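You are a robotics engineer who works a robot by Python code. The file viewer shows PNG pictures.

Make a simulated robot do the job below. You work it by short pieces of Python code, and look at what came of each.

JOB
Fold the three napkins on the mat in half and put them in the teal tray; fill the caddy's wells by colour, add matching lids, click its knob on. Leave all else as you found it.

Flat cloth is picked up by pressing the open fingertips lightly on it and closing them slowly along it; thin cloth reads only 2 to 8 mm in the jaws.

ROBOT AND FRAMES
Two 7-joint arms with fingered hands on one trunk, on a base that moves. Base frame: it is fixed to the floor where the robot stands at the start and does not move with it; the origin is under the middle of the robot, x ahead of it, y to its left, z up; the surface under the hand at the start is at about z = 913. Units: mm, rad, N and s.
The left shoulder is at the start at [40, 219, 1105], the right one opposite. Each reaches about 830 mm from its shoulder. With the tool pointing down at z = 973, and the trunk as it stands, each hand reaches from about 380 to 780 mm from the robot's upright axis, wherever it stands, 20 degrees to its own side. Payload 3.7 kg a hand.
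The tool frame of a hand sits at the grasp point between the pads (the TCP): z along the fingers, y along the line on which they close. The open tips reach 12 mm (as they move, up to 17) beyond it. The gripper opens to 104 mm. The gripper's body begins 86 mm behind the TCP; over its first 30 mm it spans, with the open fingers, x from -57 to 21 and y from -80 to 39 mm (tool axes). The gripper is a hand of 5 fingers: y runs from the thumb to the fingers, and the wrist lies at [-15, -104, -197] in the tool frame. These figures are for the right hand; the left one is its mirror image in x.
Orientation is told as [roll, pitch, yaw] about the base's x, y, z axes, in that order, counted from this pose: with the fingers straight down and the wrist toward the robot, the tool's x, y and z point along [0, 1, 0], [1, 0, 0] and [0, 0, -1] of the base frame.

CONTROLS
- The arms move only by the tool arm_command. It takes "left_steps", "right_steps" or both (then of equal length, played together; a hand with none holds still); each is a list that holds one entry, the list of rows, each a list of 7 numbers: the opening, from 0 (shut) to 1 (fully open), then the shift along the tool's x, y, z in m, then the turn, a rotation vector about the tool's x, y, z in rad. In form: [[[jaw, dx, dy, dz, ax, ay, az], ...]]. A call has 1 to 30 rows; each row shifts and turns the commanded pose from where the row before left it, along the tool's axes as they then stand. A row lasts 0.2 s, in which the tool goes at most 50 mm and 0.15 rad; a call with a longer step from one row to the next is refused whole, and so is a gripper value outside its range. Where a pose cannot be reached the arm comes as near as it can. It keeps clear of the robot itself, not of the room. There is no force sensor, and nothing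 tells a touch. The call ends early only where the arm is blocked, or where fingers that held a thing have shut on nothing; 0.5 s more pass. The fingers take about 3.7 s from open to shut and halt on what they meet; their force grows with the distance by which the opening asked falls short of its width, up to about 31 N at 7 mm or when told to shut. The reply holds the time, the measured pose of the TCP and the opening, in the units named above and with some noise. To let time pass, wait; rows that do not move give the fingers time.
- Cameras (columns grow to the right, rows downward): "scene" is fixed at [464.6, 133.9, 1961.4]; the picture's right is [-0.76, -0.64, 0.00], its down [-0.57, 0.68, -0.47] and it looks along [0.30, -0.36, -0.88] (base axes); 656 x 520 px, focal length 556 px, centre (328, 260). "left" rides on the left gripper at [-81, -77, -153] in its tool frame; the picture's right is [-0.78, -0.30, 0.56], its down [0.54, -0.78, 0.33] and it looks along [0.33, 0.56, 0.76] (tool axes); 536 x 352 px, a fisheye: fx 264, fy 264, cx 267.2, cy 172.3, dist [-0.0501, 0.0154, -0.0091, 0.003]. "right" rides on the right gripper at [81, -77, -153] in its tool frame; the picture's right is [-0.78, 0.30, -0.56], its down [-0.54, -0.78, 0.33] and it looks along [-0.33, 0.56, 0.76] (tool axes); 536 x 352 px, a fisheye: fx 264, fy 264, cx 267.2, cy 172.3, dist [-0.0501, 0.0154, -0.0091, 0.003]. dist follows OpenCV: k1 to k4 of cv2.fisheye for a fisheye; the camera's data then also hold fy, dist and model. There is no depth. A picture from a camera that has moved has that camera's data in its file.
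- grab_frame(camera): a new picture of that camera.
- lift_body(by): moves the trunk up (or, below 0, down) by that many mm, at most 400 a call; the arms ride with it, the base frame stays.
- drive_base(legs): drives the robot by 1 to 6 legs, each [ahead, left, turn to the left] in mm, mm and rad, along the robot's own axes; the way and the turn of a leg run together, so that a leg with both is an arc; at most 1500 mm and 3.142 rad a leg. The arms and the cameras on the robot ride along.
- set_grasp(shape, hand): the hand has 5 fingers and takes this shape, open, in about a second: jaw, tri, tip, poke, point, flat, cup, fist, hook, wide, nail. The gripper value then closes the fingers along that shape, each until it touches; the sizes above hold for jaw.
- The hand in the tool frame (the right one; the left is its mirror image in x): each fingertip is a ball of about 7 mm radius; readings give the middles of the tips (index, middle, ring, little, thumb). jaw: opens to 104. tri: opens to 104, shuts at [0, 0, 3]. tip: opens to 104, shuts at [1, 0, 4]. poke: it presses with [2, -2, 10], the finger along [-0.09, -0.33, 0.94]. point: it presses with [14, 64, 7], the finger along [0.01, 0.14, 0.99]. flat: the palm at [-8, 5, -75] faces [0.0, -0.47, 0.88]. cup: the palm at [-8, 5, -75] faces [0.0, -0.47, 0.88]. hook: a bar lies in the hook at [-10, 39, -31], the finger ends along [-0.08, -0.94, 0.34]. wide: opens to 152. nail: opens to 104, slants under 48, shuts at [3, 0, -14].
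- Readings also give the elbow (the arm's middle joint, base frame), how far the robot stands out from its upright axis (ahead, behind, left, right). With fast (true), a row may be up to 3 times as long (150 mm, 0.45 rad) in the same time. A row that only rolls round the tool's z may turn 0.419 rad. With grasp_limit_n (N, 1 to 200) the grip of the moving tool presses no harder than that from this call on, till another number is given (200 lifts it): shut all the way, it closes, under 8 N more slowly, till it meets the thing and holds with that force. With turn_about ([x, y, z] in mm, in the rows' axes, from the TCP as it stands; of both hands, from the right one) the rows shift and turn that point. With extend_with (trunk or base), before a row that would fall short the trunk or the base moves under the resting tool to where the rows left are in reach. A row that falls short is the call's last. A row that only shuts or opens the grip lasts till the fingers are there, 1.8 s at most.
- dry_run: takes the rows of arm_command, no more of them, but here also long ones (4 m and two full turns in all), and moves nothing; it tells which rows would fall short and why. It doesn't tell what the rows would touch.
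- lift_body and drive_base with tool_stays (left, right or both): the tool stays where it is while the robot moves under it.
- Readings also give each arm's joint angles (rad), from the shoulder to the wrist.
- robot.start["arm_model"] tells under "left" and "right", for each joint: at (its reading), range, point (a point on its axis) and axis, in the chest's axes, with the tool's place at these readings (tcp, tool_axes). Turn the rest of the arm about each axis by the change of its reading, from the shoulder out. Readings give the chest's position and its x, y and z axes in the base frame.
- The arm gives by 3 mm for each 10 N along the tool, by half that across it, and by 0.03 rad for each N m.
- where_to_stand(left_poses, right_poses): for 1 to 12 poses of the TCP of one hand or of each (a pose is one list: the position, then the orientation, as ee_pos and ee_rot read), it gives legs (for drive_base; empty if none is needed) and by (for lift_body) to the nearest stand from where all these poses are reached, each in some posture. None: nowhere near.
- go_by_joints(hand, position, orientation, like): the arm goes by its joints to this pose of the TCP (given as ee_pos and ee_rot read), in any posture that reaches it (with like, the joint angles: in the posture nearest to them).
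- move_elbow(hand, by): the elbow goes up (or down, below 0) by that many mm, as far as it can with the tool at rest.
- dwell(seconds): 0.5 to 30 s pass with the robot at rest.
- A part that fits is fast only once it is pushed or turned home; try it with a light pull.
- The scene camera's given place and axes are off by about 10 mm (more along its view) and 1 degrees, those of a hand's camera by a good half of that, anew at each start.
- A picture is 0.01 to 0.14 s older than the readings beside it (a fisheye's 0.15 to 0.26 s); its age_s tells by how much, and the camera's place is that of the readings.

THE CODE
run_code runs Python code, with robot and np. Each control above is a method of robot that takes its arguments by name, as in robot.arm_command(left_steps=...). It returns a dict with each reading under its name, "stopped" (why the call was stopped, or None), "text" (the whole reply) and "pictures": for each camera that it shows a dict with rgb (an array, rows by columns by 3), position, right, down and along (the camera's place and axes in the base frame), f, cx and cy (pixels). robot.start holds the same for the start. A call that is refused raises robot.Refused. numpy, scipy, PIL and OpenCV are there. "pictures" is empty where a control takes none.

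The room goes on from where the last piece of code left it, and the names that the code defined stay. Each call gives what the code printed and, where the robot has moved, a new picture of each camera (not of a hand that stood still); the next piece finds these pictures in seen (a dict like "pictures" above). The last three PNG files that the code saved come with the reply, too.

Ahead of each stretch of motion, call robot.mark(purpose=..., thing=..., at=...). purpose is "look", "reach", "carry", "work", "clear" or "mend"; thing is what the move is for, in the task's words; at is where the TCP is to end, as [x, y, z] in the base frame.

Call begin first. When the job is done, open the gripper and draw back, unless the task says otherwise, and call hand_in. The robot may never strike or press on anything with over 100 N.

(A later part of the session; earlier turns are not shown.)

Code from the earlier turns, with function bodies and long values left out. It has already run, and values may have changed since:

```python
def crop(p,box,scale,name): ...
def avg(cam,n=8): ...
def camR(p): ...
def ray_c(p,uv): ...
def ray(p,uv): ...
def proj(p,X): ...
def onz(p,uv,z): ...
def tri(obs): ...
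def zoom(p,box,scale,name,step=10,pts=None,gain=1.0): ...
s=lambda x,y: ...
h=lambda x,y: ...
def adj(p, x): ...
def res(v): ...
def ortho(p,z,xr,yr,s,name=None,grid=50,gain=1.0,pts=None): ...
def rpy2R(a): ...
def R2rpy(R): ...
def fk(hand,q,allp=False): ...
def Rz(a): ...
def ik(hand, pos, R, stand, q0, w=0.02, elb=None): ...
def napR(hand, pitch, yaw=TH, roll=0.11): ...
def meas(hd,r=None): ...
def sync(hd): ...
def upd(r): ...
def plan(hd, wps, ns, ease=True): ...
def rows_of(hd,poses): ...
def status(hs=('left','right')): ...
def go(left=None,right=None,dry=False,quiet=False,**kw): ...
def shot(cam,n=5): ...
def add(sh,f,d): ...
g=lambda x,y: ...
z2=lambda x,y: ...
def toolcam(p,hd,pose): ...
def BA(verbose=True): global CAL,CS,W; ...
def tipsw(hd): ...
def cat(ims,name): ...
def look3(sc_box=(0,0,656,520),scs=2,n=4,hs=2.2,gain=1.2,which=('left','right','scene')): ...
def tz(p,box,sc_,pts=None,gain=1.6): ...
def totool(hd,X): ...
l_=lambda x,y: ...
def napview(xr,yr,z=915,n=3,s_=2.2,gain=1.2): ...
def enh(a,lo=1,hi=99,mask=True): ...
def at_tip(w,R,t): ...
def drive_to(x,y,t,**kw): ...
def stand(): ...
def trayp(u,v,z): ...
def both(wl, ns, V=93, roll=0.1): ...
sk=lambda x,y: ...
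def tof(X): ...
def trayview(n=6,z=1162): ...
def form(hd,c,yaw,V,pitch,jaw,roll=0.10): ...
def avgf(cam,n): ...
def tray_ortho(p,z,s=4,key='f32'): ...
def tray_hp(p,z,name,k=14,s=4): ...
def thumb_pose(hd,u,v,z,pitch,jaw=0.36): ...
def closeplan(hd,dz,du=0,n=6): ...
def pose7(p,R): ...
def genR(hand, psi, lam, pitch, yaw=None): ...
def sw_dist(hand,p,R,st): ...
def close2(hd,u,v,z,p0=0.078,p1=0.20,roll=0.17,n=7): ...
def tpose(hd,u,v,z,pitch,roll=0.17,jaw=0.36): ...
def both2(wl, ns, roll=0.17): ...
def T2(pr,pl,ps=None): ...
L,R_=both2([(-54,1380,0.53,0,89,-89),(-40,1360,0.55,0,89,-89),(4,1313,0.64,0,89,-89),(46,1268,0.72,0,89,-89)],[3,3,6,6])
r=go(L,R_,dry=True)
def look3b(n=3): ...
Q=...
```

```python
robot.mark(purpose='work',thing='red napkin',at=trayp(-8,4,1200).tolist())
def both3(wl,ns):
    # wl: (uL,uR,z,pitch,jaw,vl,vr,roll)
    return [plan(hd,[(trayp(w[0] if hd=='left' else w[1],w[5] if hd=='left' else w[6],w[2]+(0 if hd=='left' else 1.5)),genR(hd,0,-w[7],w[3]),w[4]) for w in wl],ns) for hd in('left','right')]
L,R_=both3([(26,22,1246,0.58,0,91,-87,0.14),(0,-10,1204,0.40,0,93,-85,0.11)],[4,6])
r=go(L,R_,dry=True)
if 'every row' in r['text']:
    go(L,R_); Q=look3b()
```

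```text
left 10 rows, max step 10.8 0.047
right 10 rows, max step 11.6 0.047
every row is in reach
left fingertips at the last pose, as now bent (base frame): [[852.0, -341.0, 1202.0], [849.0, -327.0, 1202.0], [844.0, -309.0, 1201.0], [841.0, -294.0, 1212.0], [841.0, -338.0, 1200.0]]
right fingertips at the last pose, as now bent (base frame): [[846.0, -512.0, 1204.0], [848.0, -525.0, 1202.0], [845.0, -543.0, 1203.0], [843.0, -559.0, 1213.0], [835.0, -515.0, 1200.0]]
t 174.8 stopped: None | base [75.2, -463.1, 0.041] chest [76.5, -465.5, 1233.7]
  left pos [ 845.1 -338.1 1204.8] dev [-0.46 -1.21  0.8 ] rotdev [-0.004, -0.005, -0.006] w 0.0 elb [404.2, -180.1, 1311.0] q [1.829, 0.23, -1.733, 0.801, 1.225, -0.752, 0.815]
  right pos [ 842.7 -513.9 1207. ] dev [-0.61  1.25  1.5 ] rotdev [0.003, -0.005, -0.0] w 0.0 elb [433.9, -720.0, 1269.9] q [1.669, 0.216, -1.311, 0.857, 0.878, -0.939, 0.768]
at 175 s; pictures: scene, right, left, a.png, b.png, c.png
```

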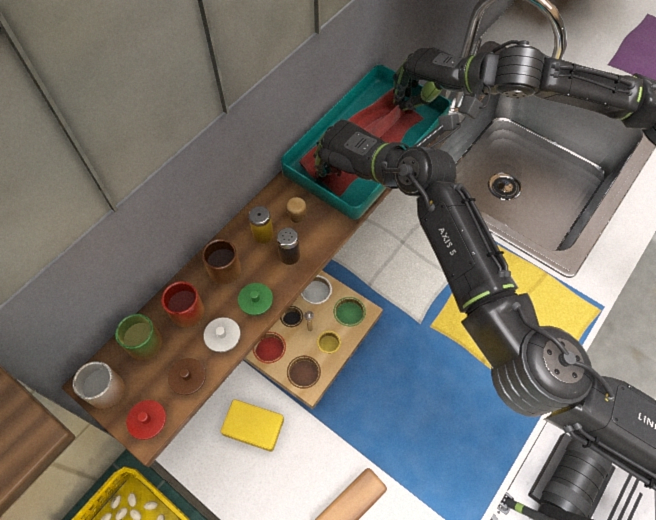

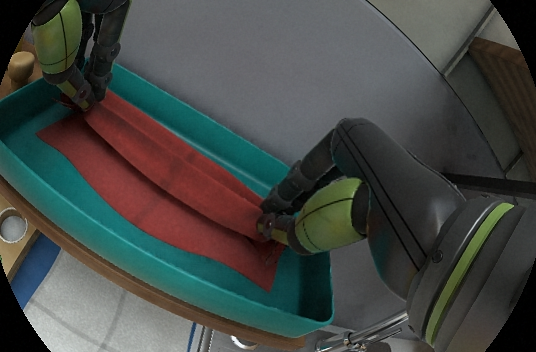

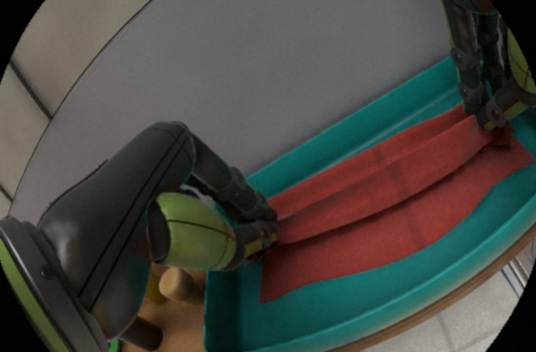

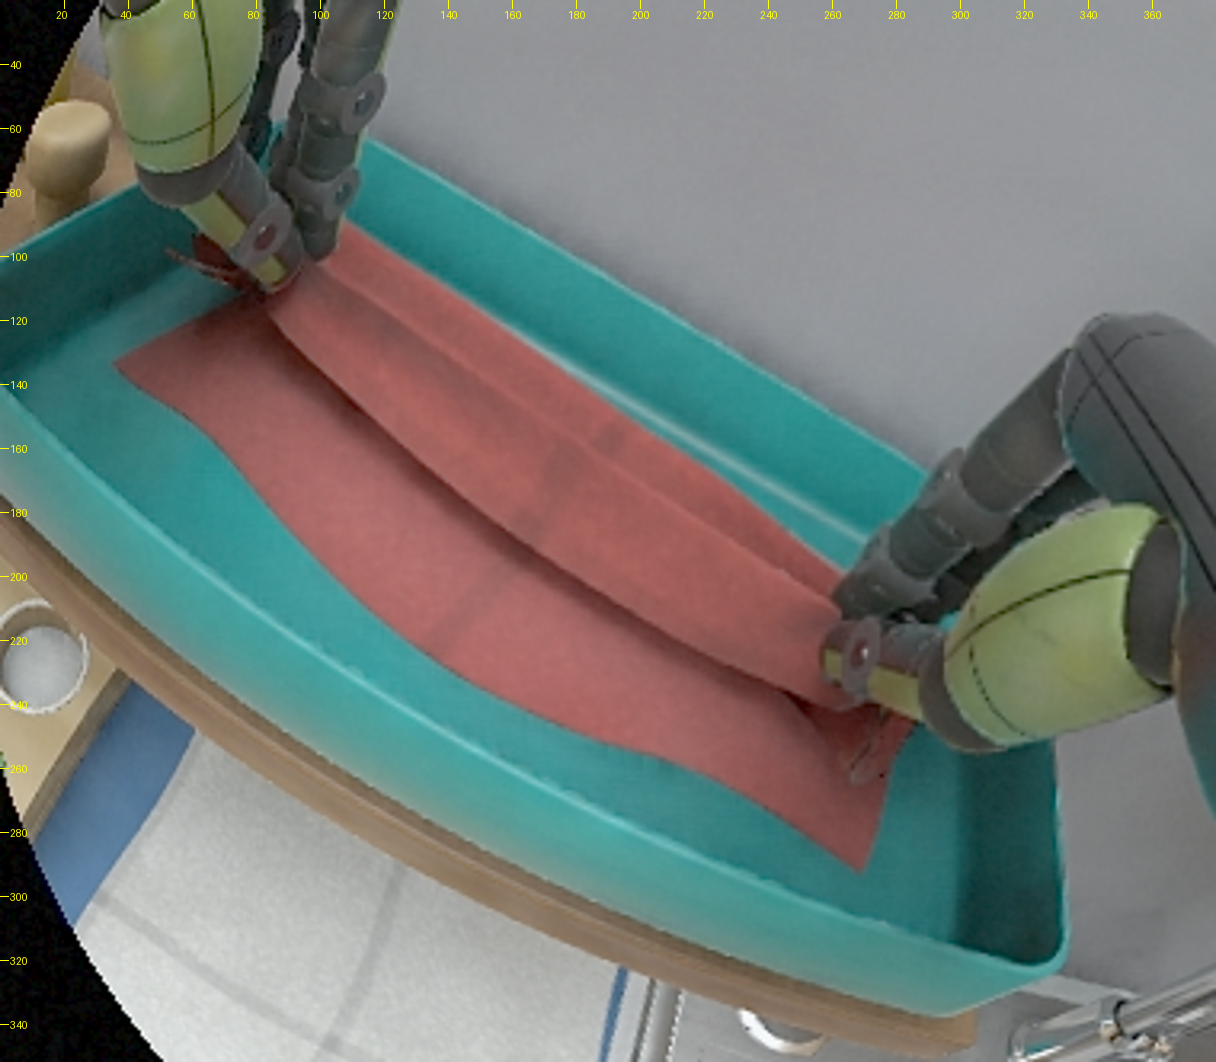

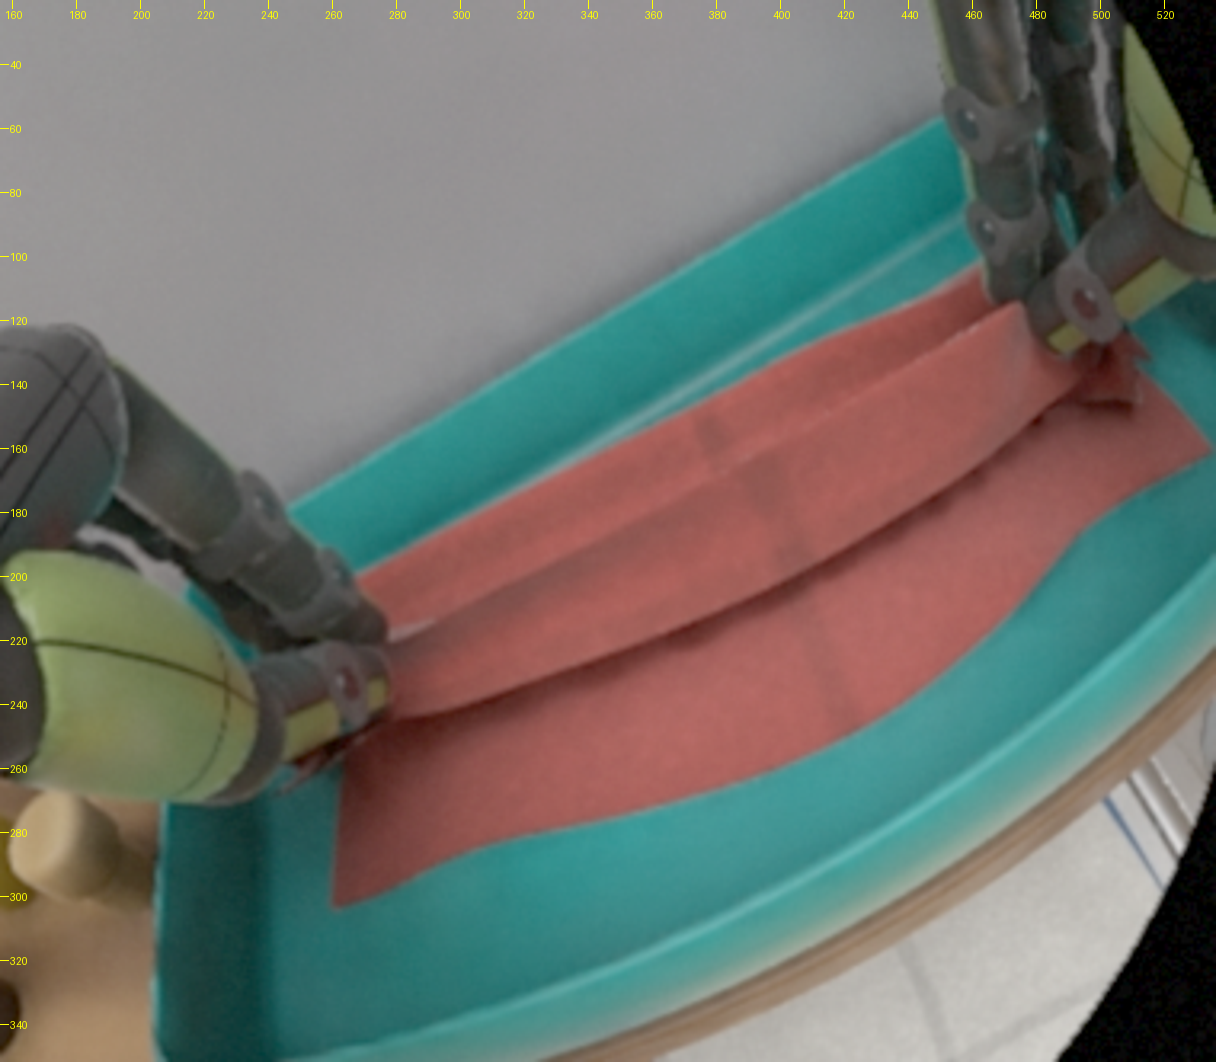

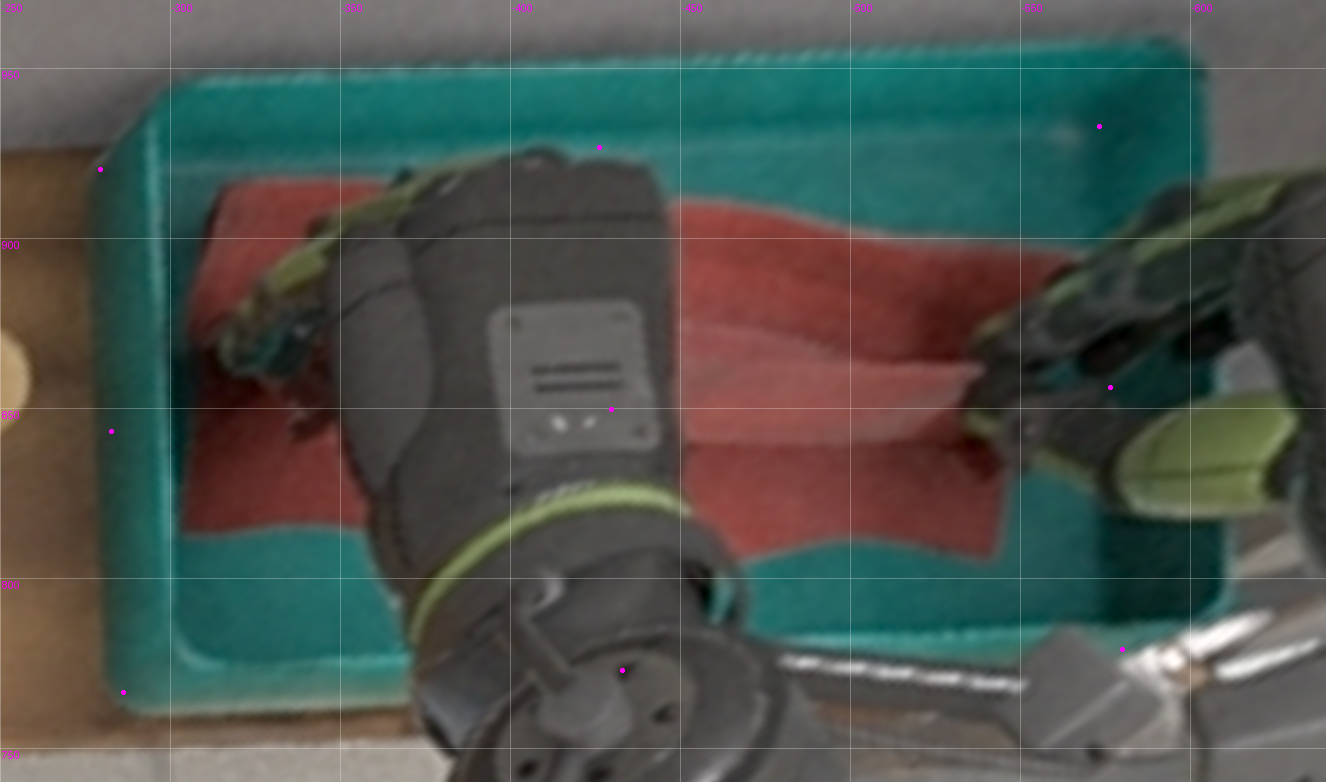

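```python
Q={c:shot(c,6) for c in('scene','right','left')}
def enh2(p,box,scale,name,ch=0):
    a=p['rgb'].astype(np.float32)[box[1]:box[3],box[0]:box[2]]
    g=a[...,0]; m=(a[...,0]>1.35*a[...,1])
    lo,hi=np.percentile(g[m],[2,99.5]); b=np.clip((a-lo*0.6)/(hi-lo*0.6),0,1)*255
    zoom(np.pad(b.astype(np.uint8),((box[1],0),(box[0],0),(0,0))),box,scale,name,step=20)
enh2(Q['right'],(20,70,320,310),4.4,'a.png'); enh2(Q['left'],(236,80,536,320),4.4,'b.png')
zoom(Q['scene'],(285,70,445,210),8,'c.png',gain=1.3,step=20)
```

```text
at 175 s; pictures: a.png, b.png, c.png
```

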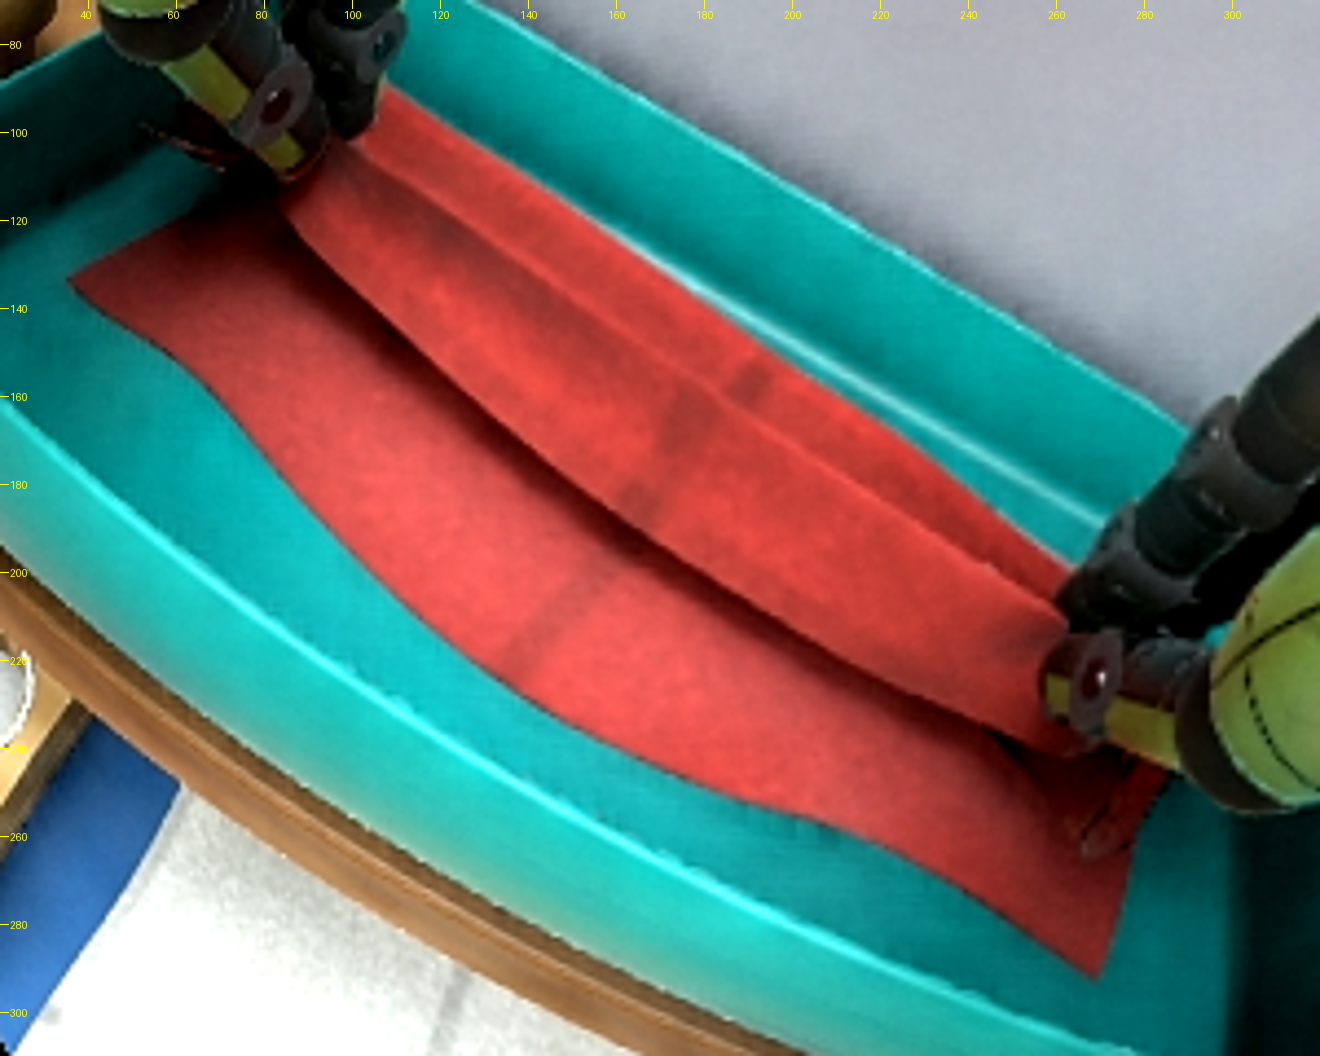

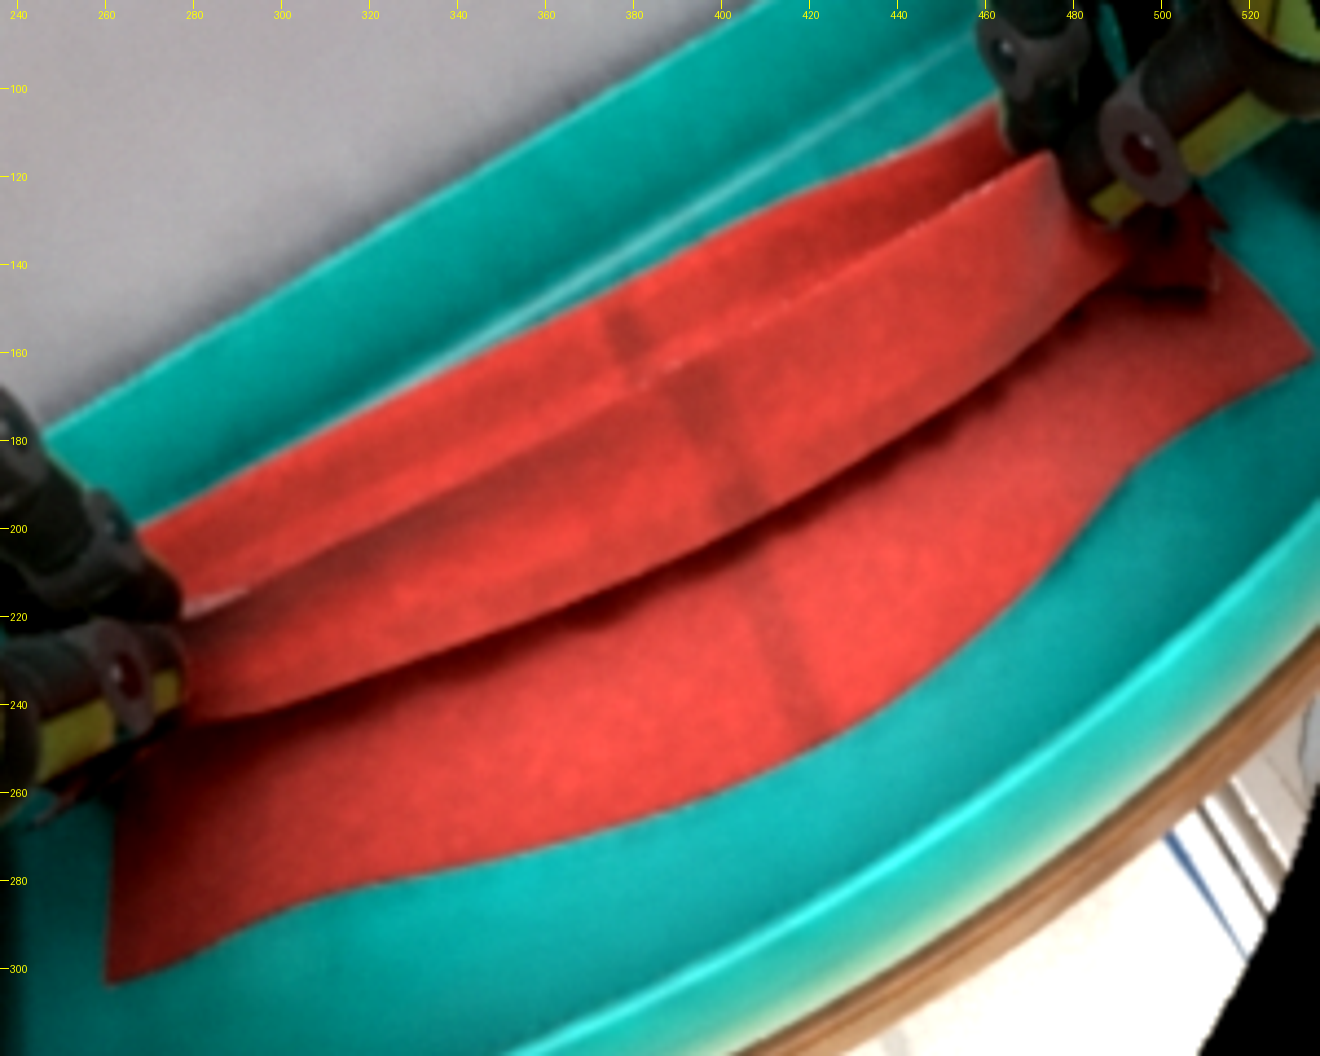

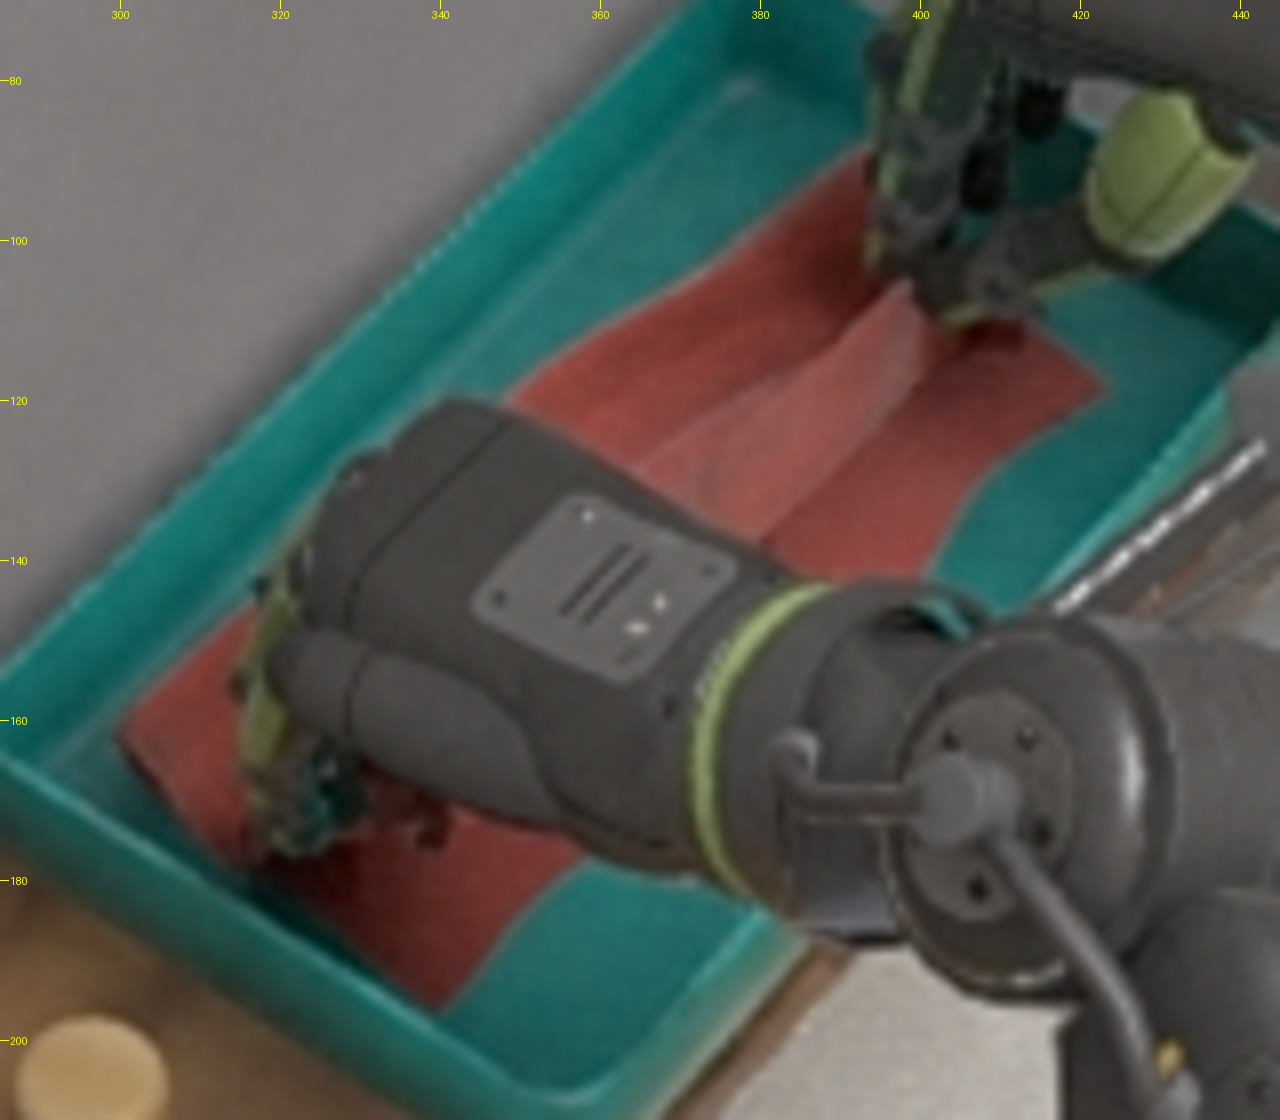

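```python
for nm,a,b in(('cross',(190.5,157.5),(377.5,156.5)),('fold',(194,152.5),(374,149.5)),('Bmid',(135.5,222.5),(422.5,247)),('flap',(163,188),(406,199)),('apex',(178,158),(392,163)),('BL',(35.2,133.5),(260,303.5)),('BR',(269.5,292),(534,160.5)),('Zr',(268,265),(511,147))):
    X=T2(a,b); print(nm,tof(X[0]),X[1])
for c in('right','left'): print(c,tof(Q[c]['position']))
```

```text
cross [  57.5    -9.73 1160.21] [array([-1.4,  1.3]), array([-0.5, -2.1])]
fold [  64.24  -10.42 1163.41] [array([-1.,  1.]), array([-0.4, -1.6])]
Bmid [ -47.35    2.05 1164.74] [array([-2.6,  1.7]), array([ 0.1, -3.7])]
flap [ -15.07   -3.84 1176.97] [array([-2.3,  1.8]), array([-0.3, -3.4])]
apex [  -6.87   -4.21 1204.07] [array([-1.4,  1.3]), array([-0.5, -2.2])]
BL [ -32.2   123.33 1164.74] [array([-2.1,  0.7]), array([ 0.9, -2.6])]
BR [ -48.01 -115.21 1160.13] [array([-1.6,  1.5]), array([-0.4, -2.4])]
Zr [ -22.59 -110.57 1160.21] [array([-2.1,  1.9]), array([-0.5, -3.1])]
right [-153.96  -17.49 1324.45]
left [-128.17   27.39 1317.67]
at 175 s; pictures: none, as the robot has not moved
```

```python
robot.mark(purpose='mend',thing='red napkin',at=trayp(58,4,1248).tolist())
L,R_=both3([(20,18,1252,0.58,0,93,-85,0.12),(50,60,1264,0.76,0,94,-84,0.12),(54,65,1246,0.78,0,94,-84,0.12)],[5,5,4])
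r=go(L,R_,dry=True)
if 'every row' in r['text']:
    go(L,R_); Q=look3b()
```

```text
left 14 rows, max step 14.1 0.048
right 14 rows, max step 14.9 0.048
every row is in reach
left fingertips at the last pose, as now bent (base frame): [[907.0, -339.0, 1248.0], [904.0, -323.0, 1246.0], [899.0, -305.0, 1243.0], [893.0, -290.0, 1252.0], [898.0, -335.0, 1241.0]]
right fingertips at the last pose, as now bent (base frame): [[923.0, -507.0, 1248.0], [924.0, -521.0, 1246.0], [921.0, -538.0, 1245.0], [916.0, -555.0, 1254.0], [913.0, -511.0, 1239.0]]
t 178.2 stopped: None | base [75.2, -463.1, 0.041] chest [76.9, -465.5, 1233.7]
  left pos [ 899.1 -334.6 1247.4] dev [-0.36 -1.06  1.4 ] rotdev [0.001, 0.002, -0.006] w 0.0 elb [409.8, -193.0, 1291.9] q [1.766, 0.187, -1.735, 0.691, 0.695, -0.445, 1.196]
  right pos [ 919.9 -509.4 1248.9] dev [1.71 1.49 1.4 ] rotdev [0.001, 0.002, 0.002] w 0.0 elb [434.8, -662.0, 1266.0] q [1.653, 0.035, -1.297, 0.442, 0.618, -0.442, 0.815]
at 178 s; pictures: scene, right, left, a.png, b.png, c.png
```

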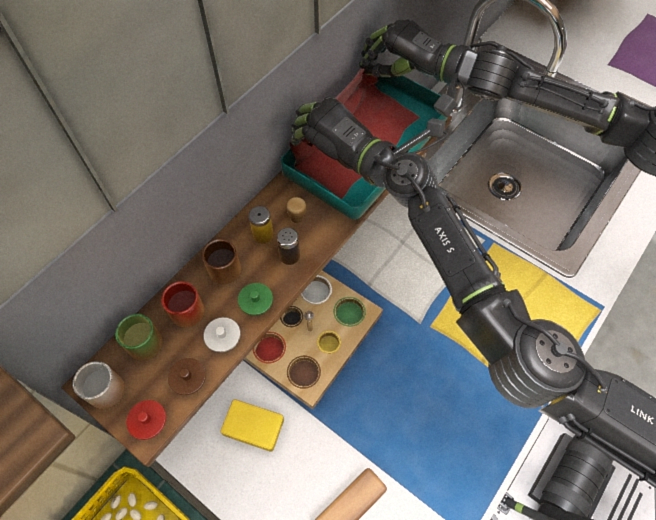

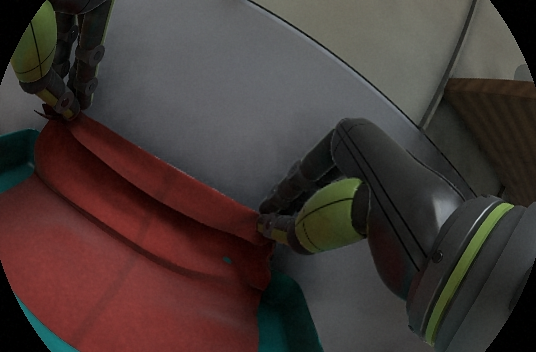

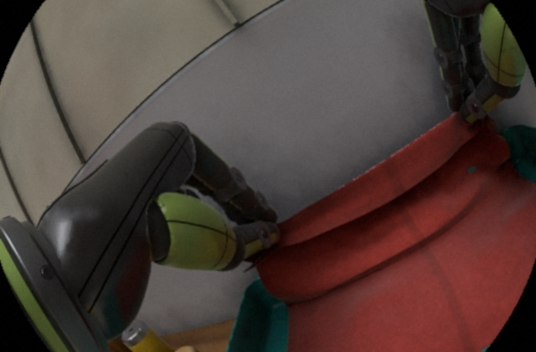

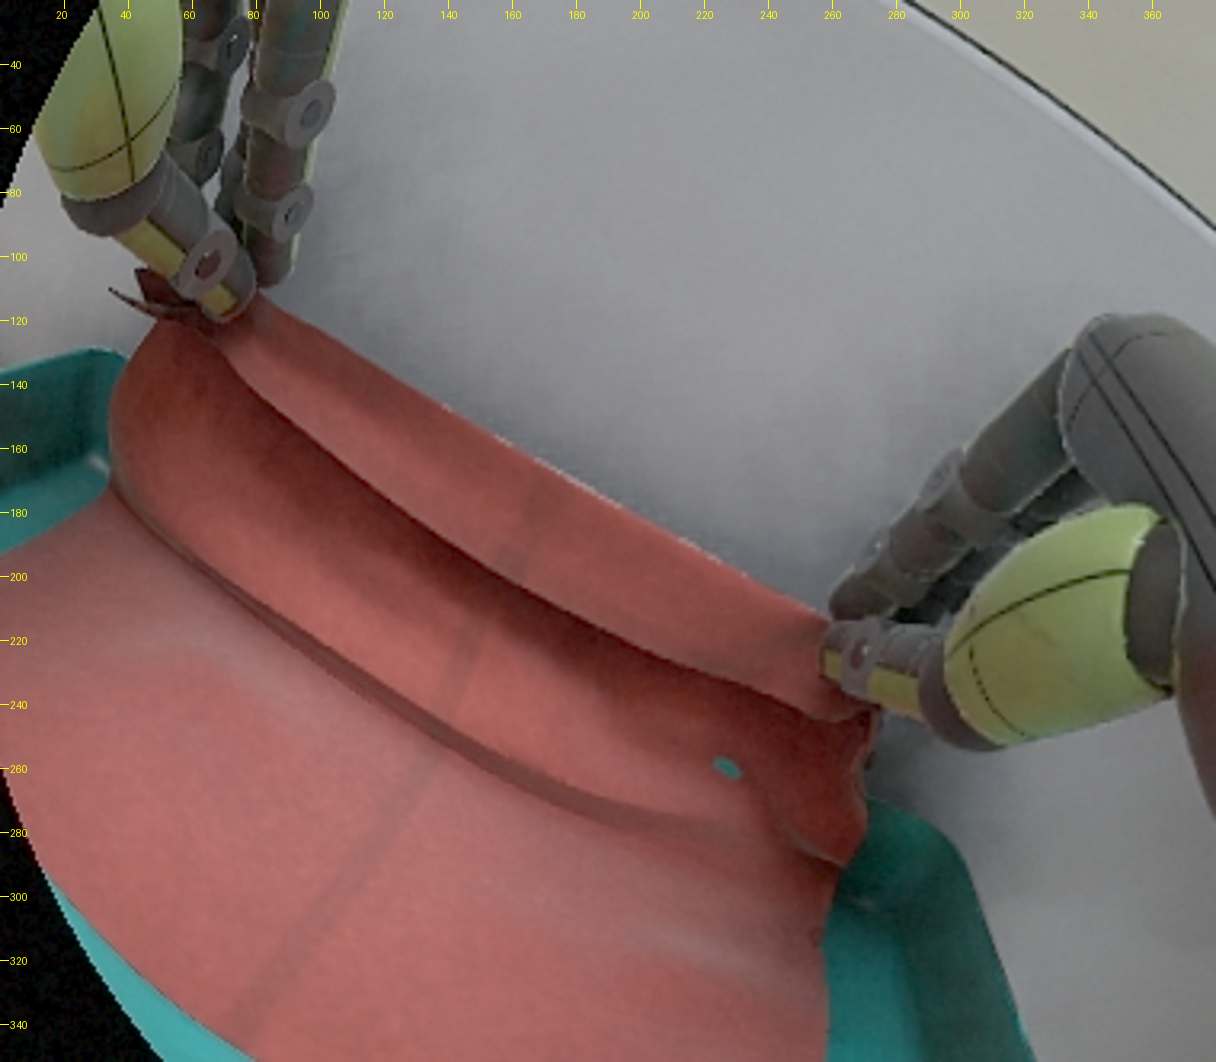

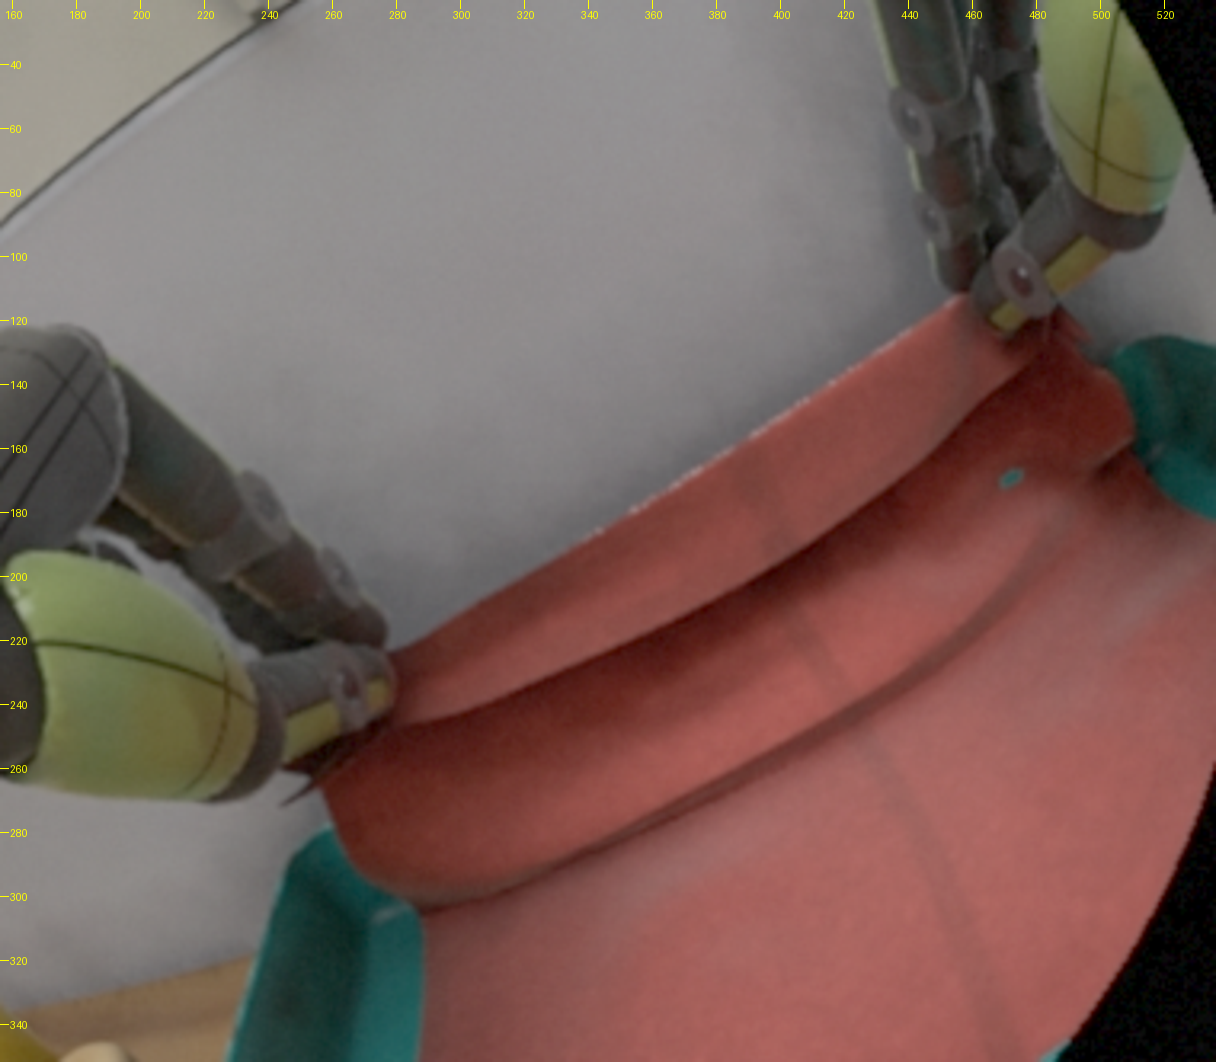

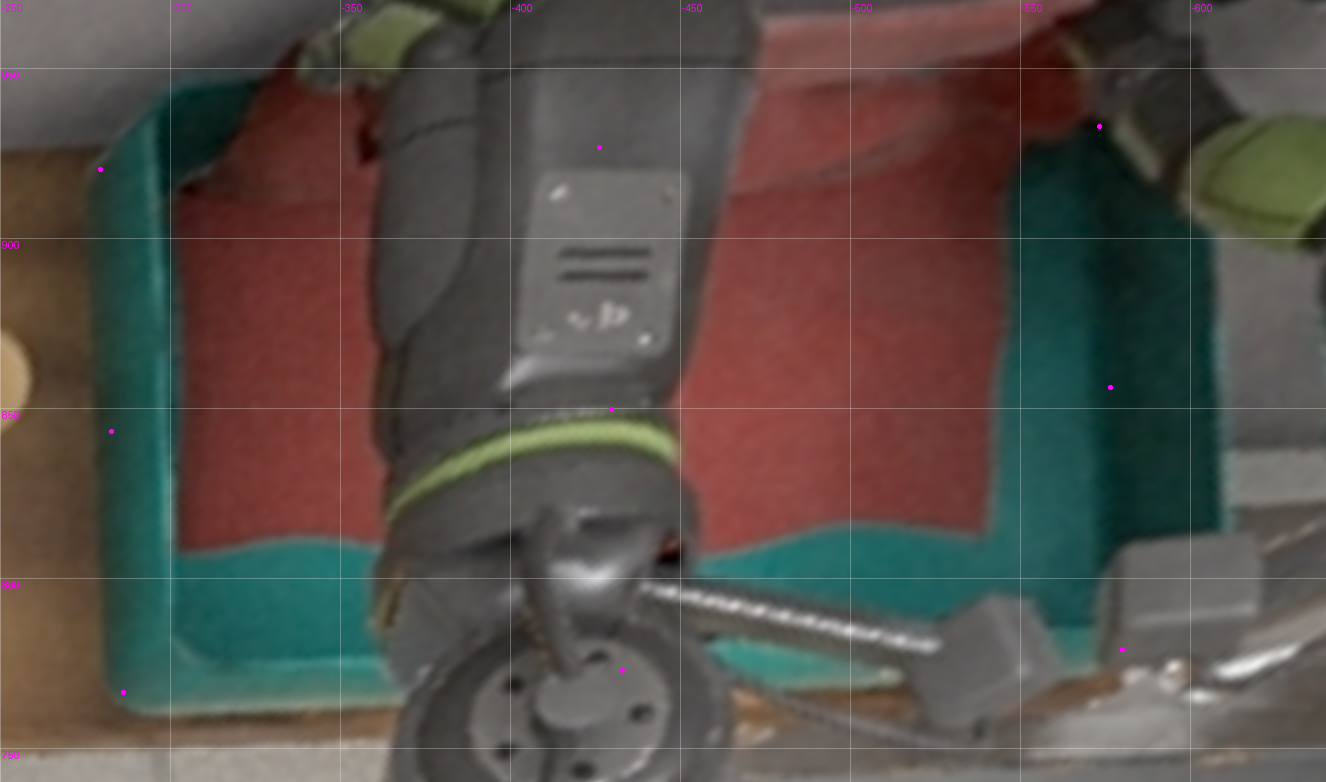

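```python
robot.mark(purpose='work',thing='red napkin',at=trayp(-14,4,1192).tolist())
L,R_=both3([(26,28,1242,0.60,0,93,-85,0.12),(0,-3,1219,0.40,0,93,-85,0.11),(-14,-19,1194,0.26,0,93,-85,0.11)],[4,4,4])
r=go(L,R_,dry=True)
def look3c(n=4):
    Q={c:shot(c,n) for c in('scene','right','left')}
    enh2(Q['right'],(10,40,330,310),4.0,'a.png'); enh2(Q['left'],(216,50,536,320),4.0,'b.png')
    ortho(Q['scene'],1162,(740,970),(-640,-250),3.4,'c.png',gain=1.3,pts=[trayp(u,v,0) for u in(-77,0,77) for v in(-147,0,147)])
    return Q
if 'every row' in r['text']:
    go(L,R_); Q=look3c()
```

```text
left 12 rows, max step 9.6 0.059
right 12 rows, max step 12.3 0.059
every row is in reach
left fingertips at the last pose, as now bent (base frame): [[838.0, -341.0, 1192.0], [835.0, -327.0, 1191.0], [830.0, -309.0, 1191.0], [828.0, -294.0, 1202.0], [827.0, -339.0, 1191.0]]
right fingertips at the last pose, as now bent (base frame): [[837.0, -512.0, 1193.0], [837.0, -526.0, 1191.0], [836.0, -543.0, 1193.0], [836.0, -560.0, 1203.0], [826.0, -516.0, 1191.0]]
t 181.3 stopped: None | base [75.2, -463.1, 0.041] chest [76.6, -465.4, 1233.5]
  left pos [ 831.  -338.1 1195.1] dev [-0.57 -0.6   1.1 ] rotdev [-0.005, -0.002, 0.0] w 0.0 elb [406.0, -193.0, 1310.1] q [1.82, 0.187, -1.669, 0.7, 1.354, -0.892, 0.663]
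  right pos [ 834.4 -513.6 1197. ] dev [0.09 1.95 1.5 ] rotdev [0.0, -0.009, 0.001] w 0.0 elb [434.1, -699.2, 1277.0] q [1.686, 0.15, -1.26, 0.716, 0.986, -1.033, 0.628]
at 181 s; pictures: scene, right, left, a.png, b.png, c.png
```

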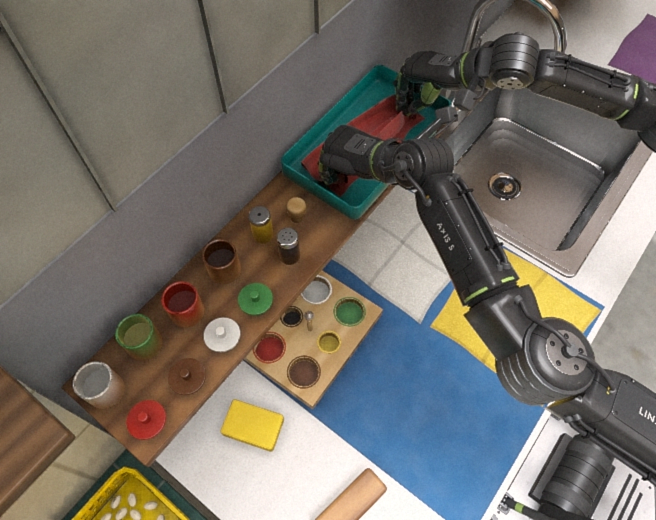

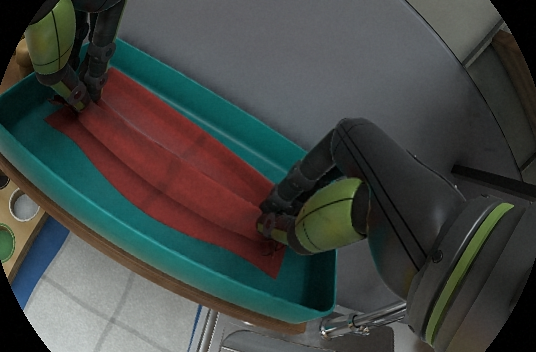

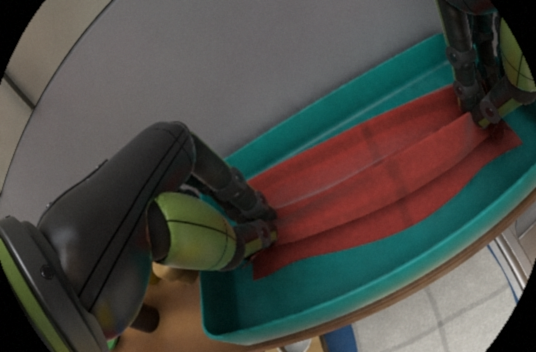

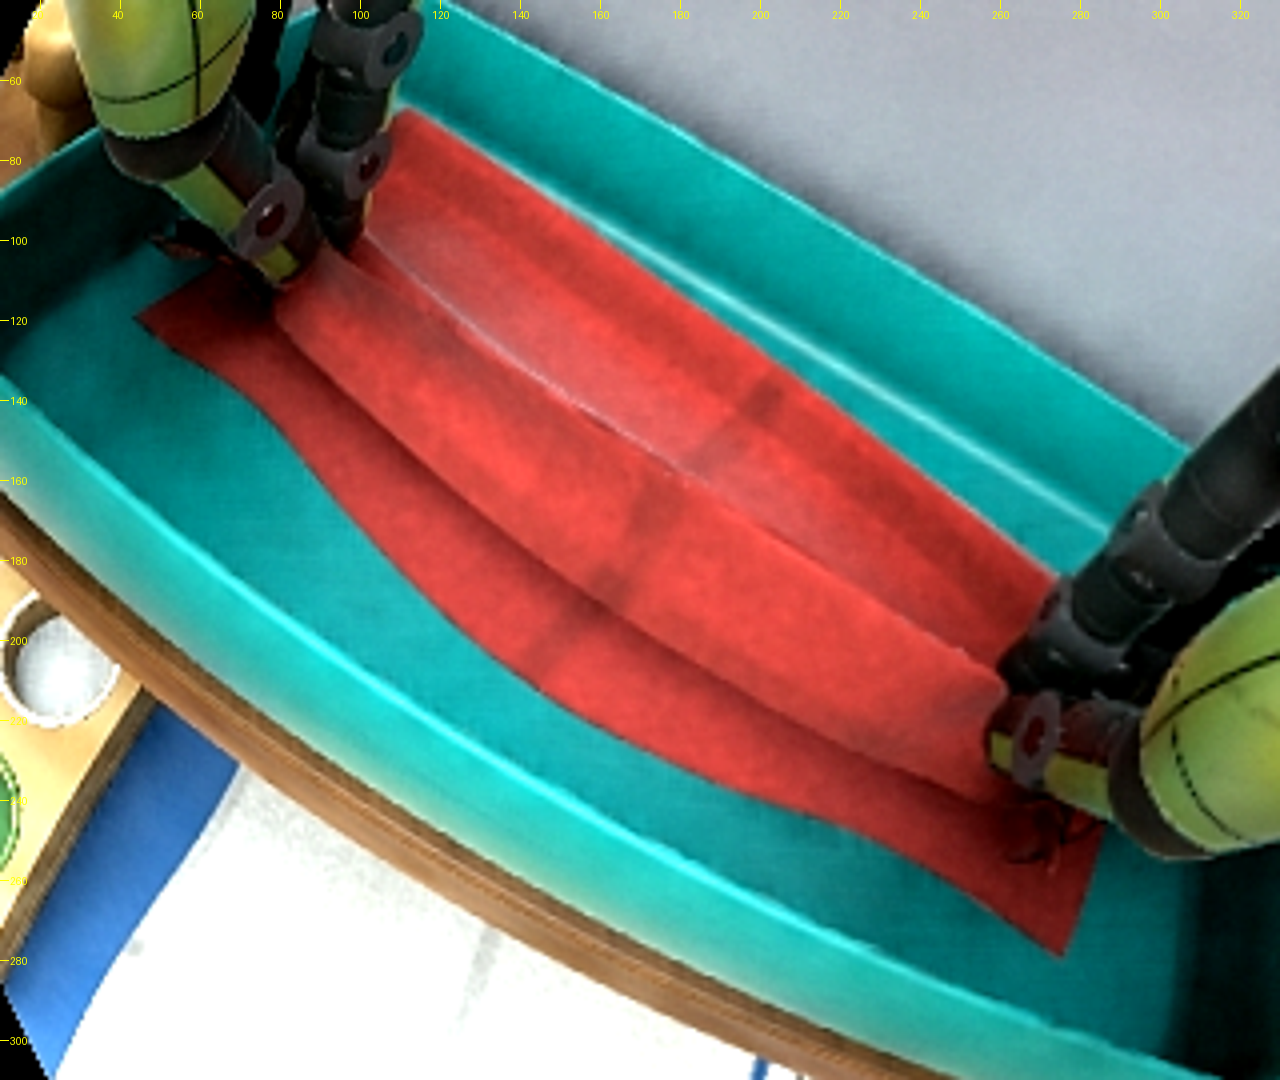

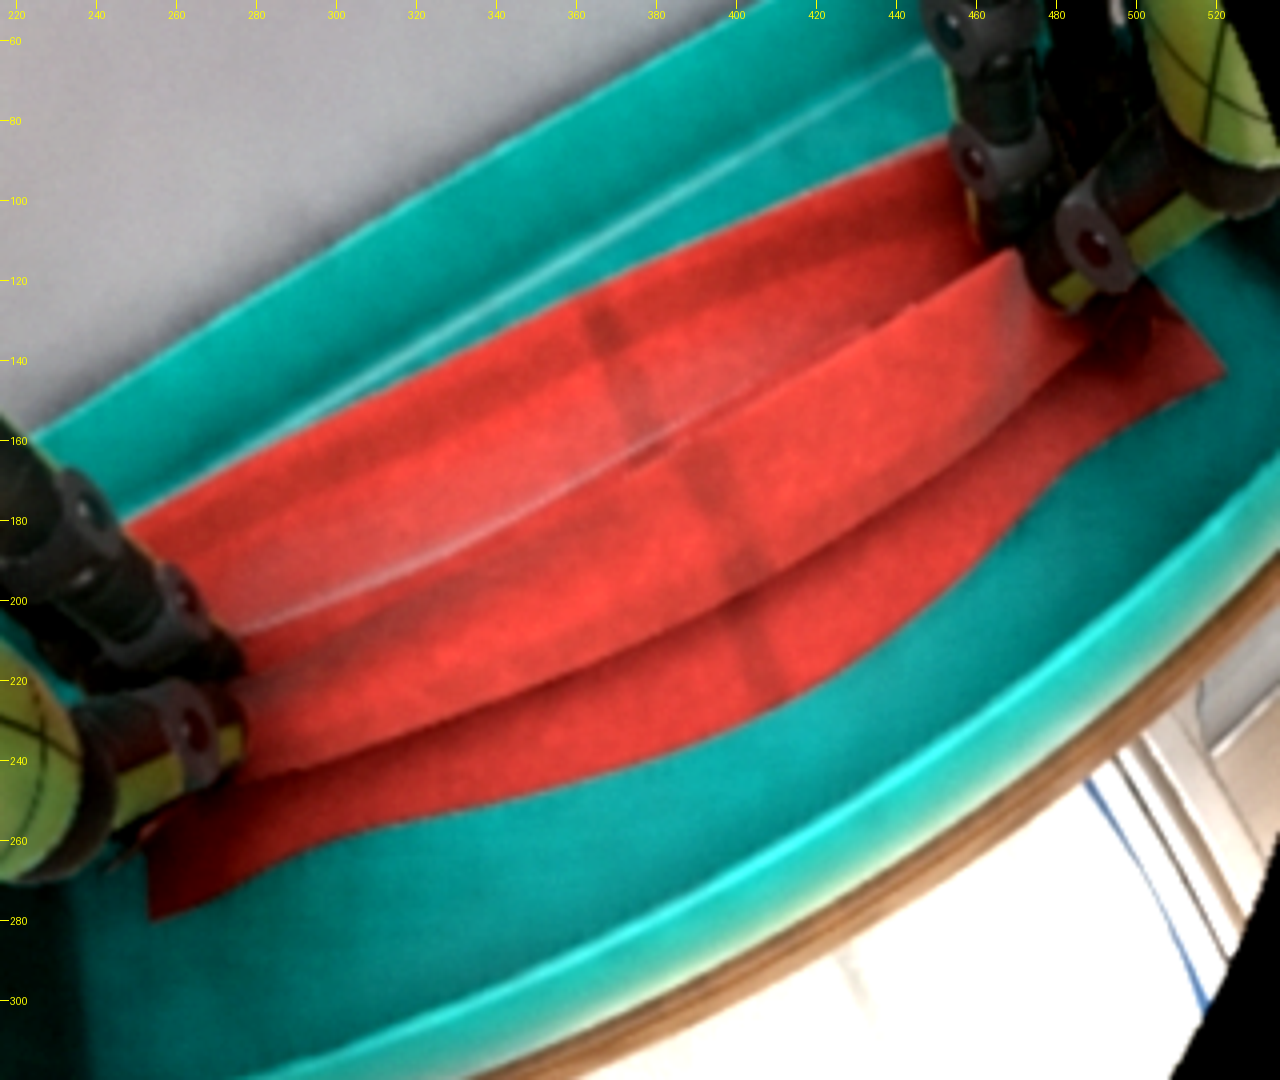

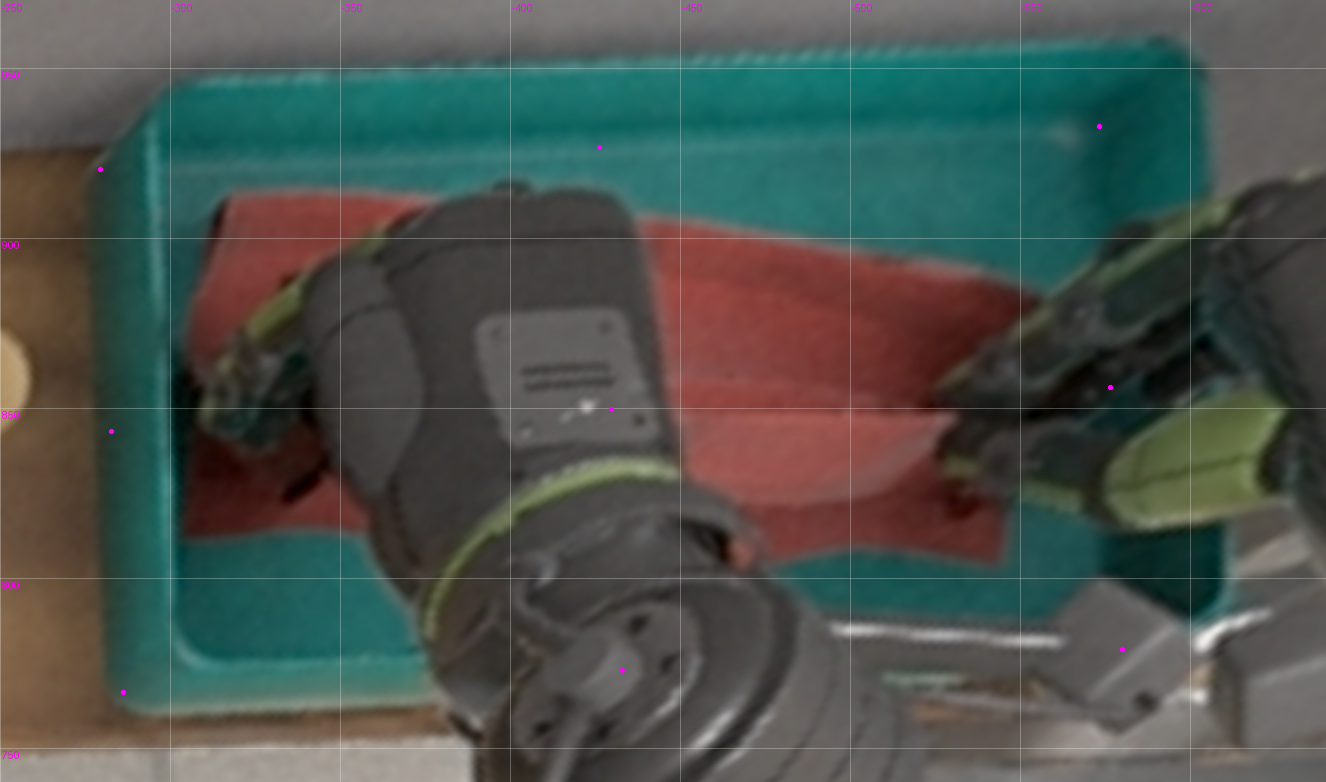

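```python
L,R_=both3([(-12,-19,1182,0.26,0,93,-85,0.11),(-6,-15,1177.5,0.27,0,93,-85,0.11),(0,-9,1177.5,0.28,0,93,-85,0.11)],[3,2,2])
R_=[(p+np.array([0,0,1.0]),R,j) for p,R,j in R_]
go(L,R_); Q=look3c()
```

```text
t 182.9 stopped: None | base [75.2, -463.1, 0.041] chest [76.1, -465.5, 1233.5]
  left pos [ 845.5 -337.8 1178.7] dev [-0.06 -0.91  1.2 ] rotdev [-0.005, -0.003, -0.003] w 0.0 elb [411.0, -207.0, 1296.0] q [1.775, 0.143, -1.655, 0.602, 1.347, -0.834, 0.613]
  right pos [ 844.1 -513.6 1182.7] dev [-0.2   1.51  2.7 ] rotdev [-0.002, -0.001, 0.001] w 0.0 elb [436.0, -691.1, 1270.0] q [1.663, 0.124, -1.258, 0.654, 0.976, -0.983, 0.604]
at 183 s; pictures: scene, right, left, a.png, b.png, c.png
```

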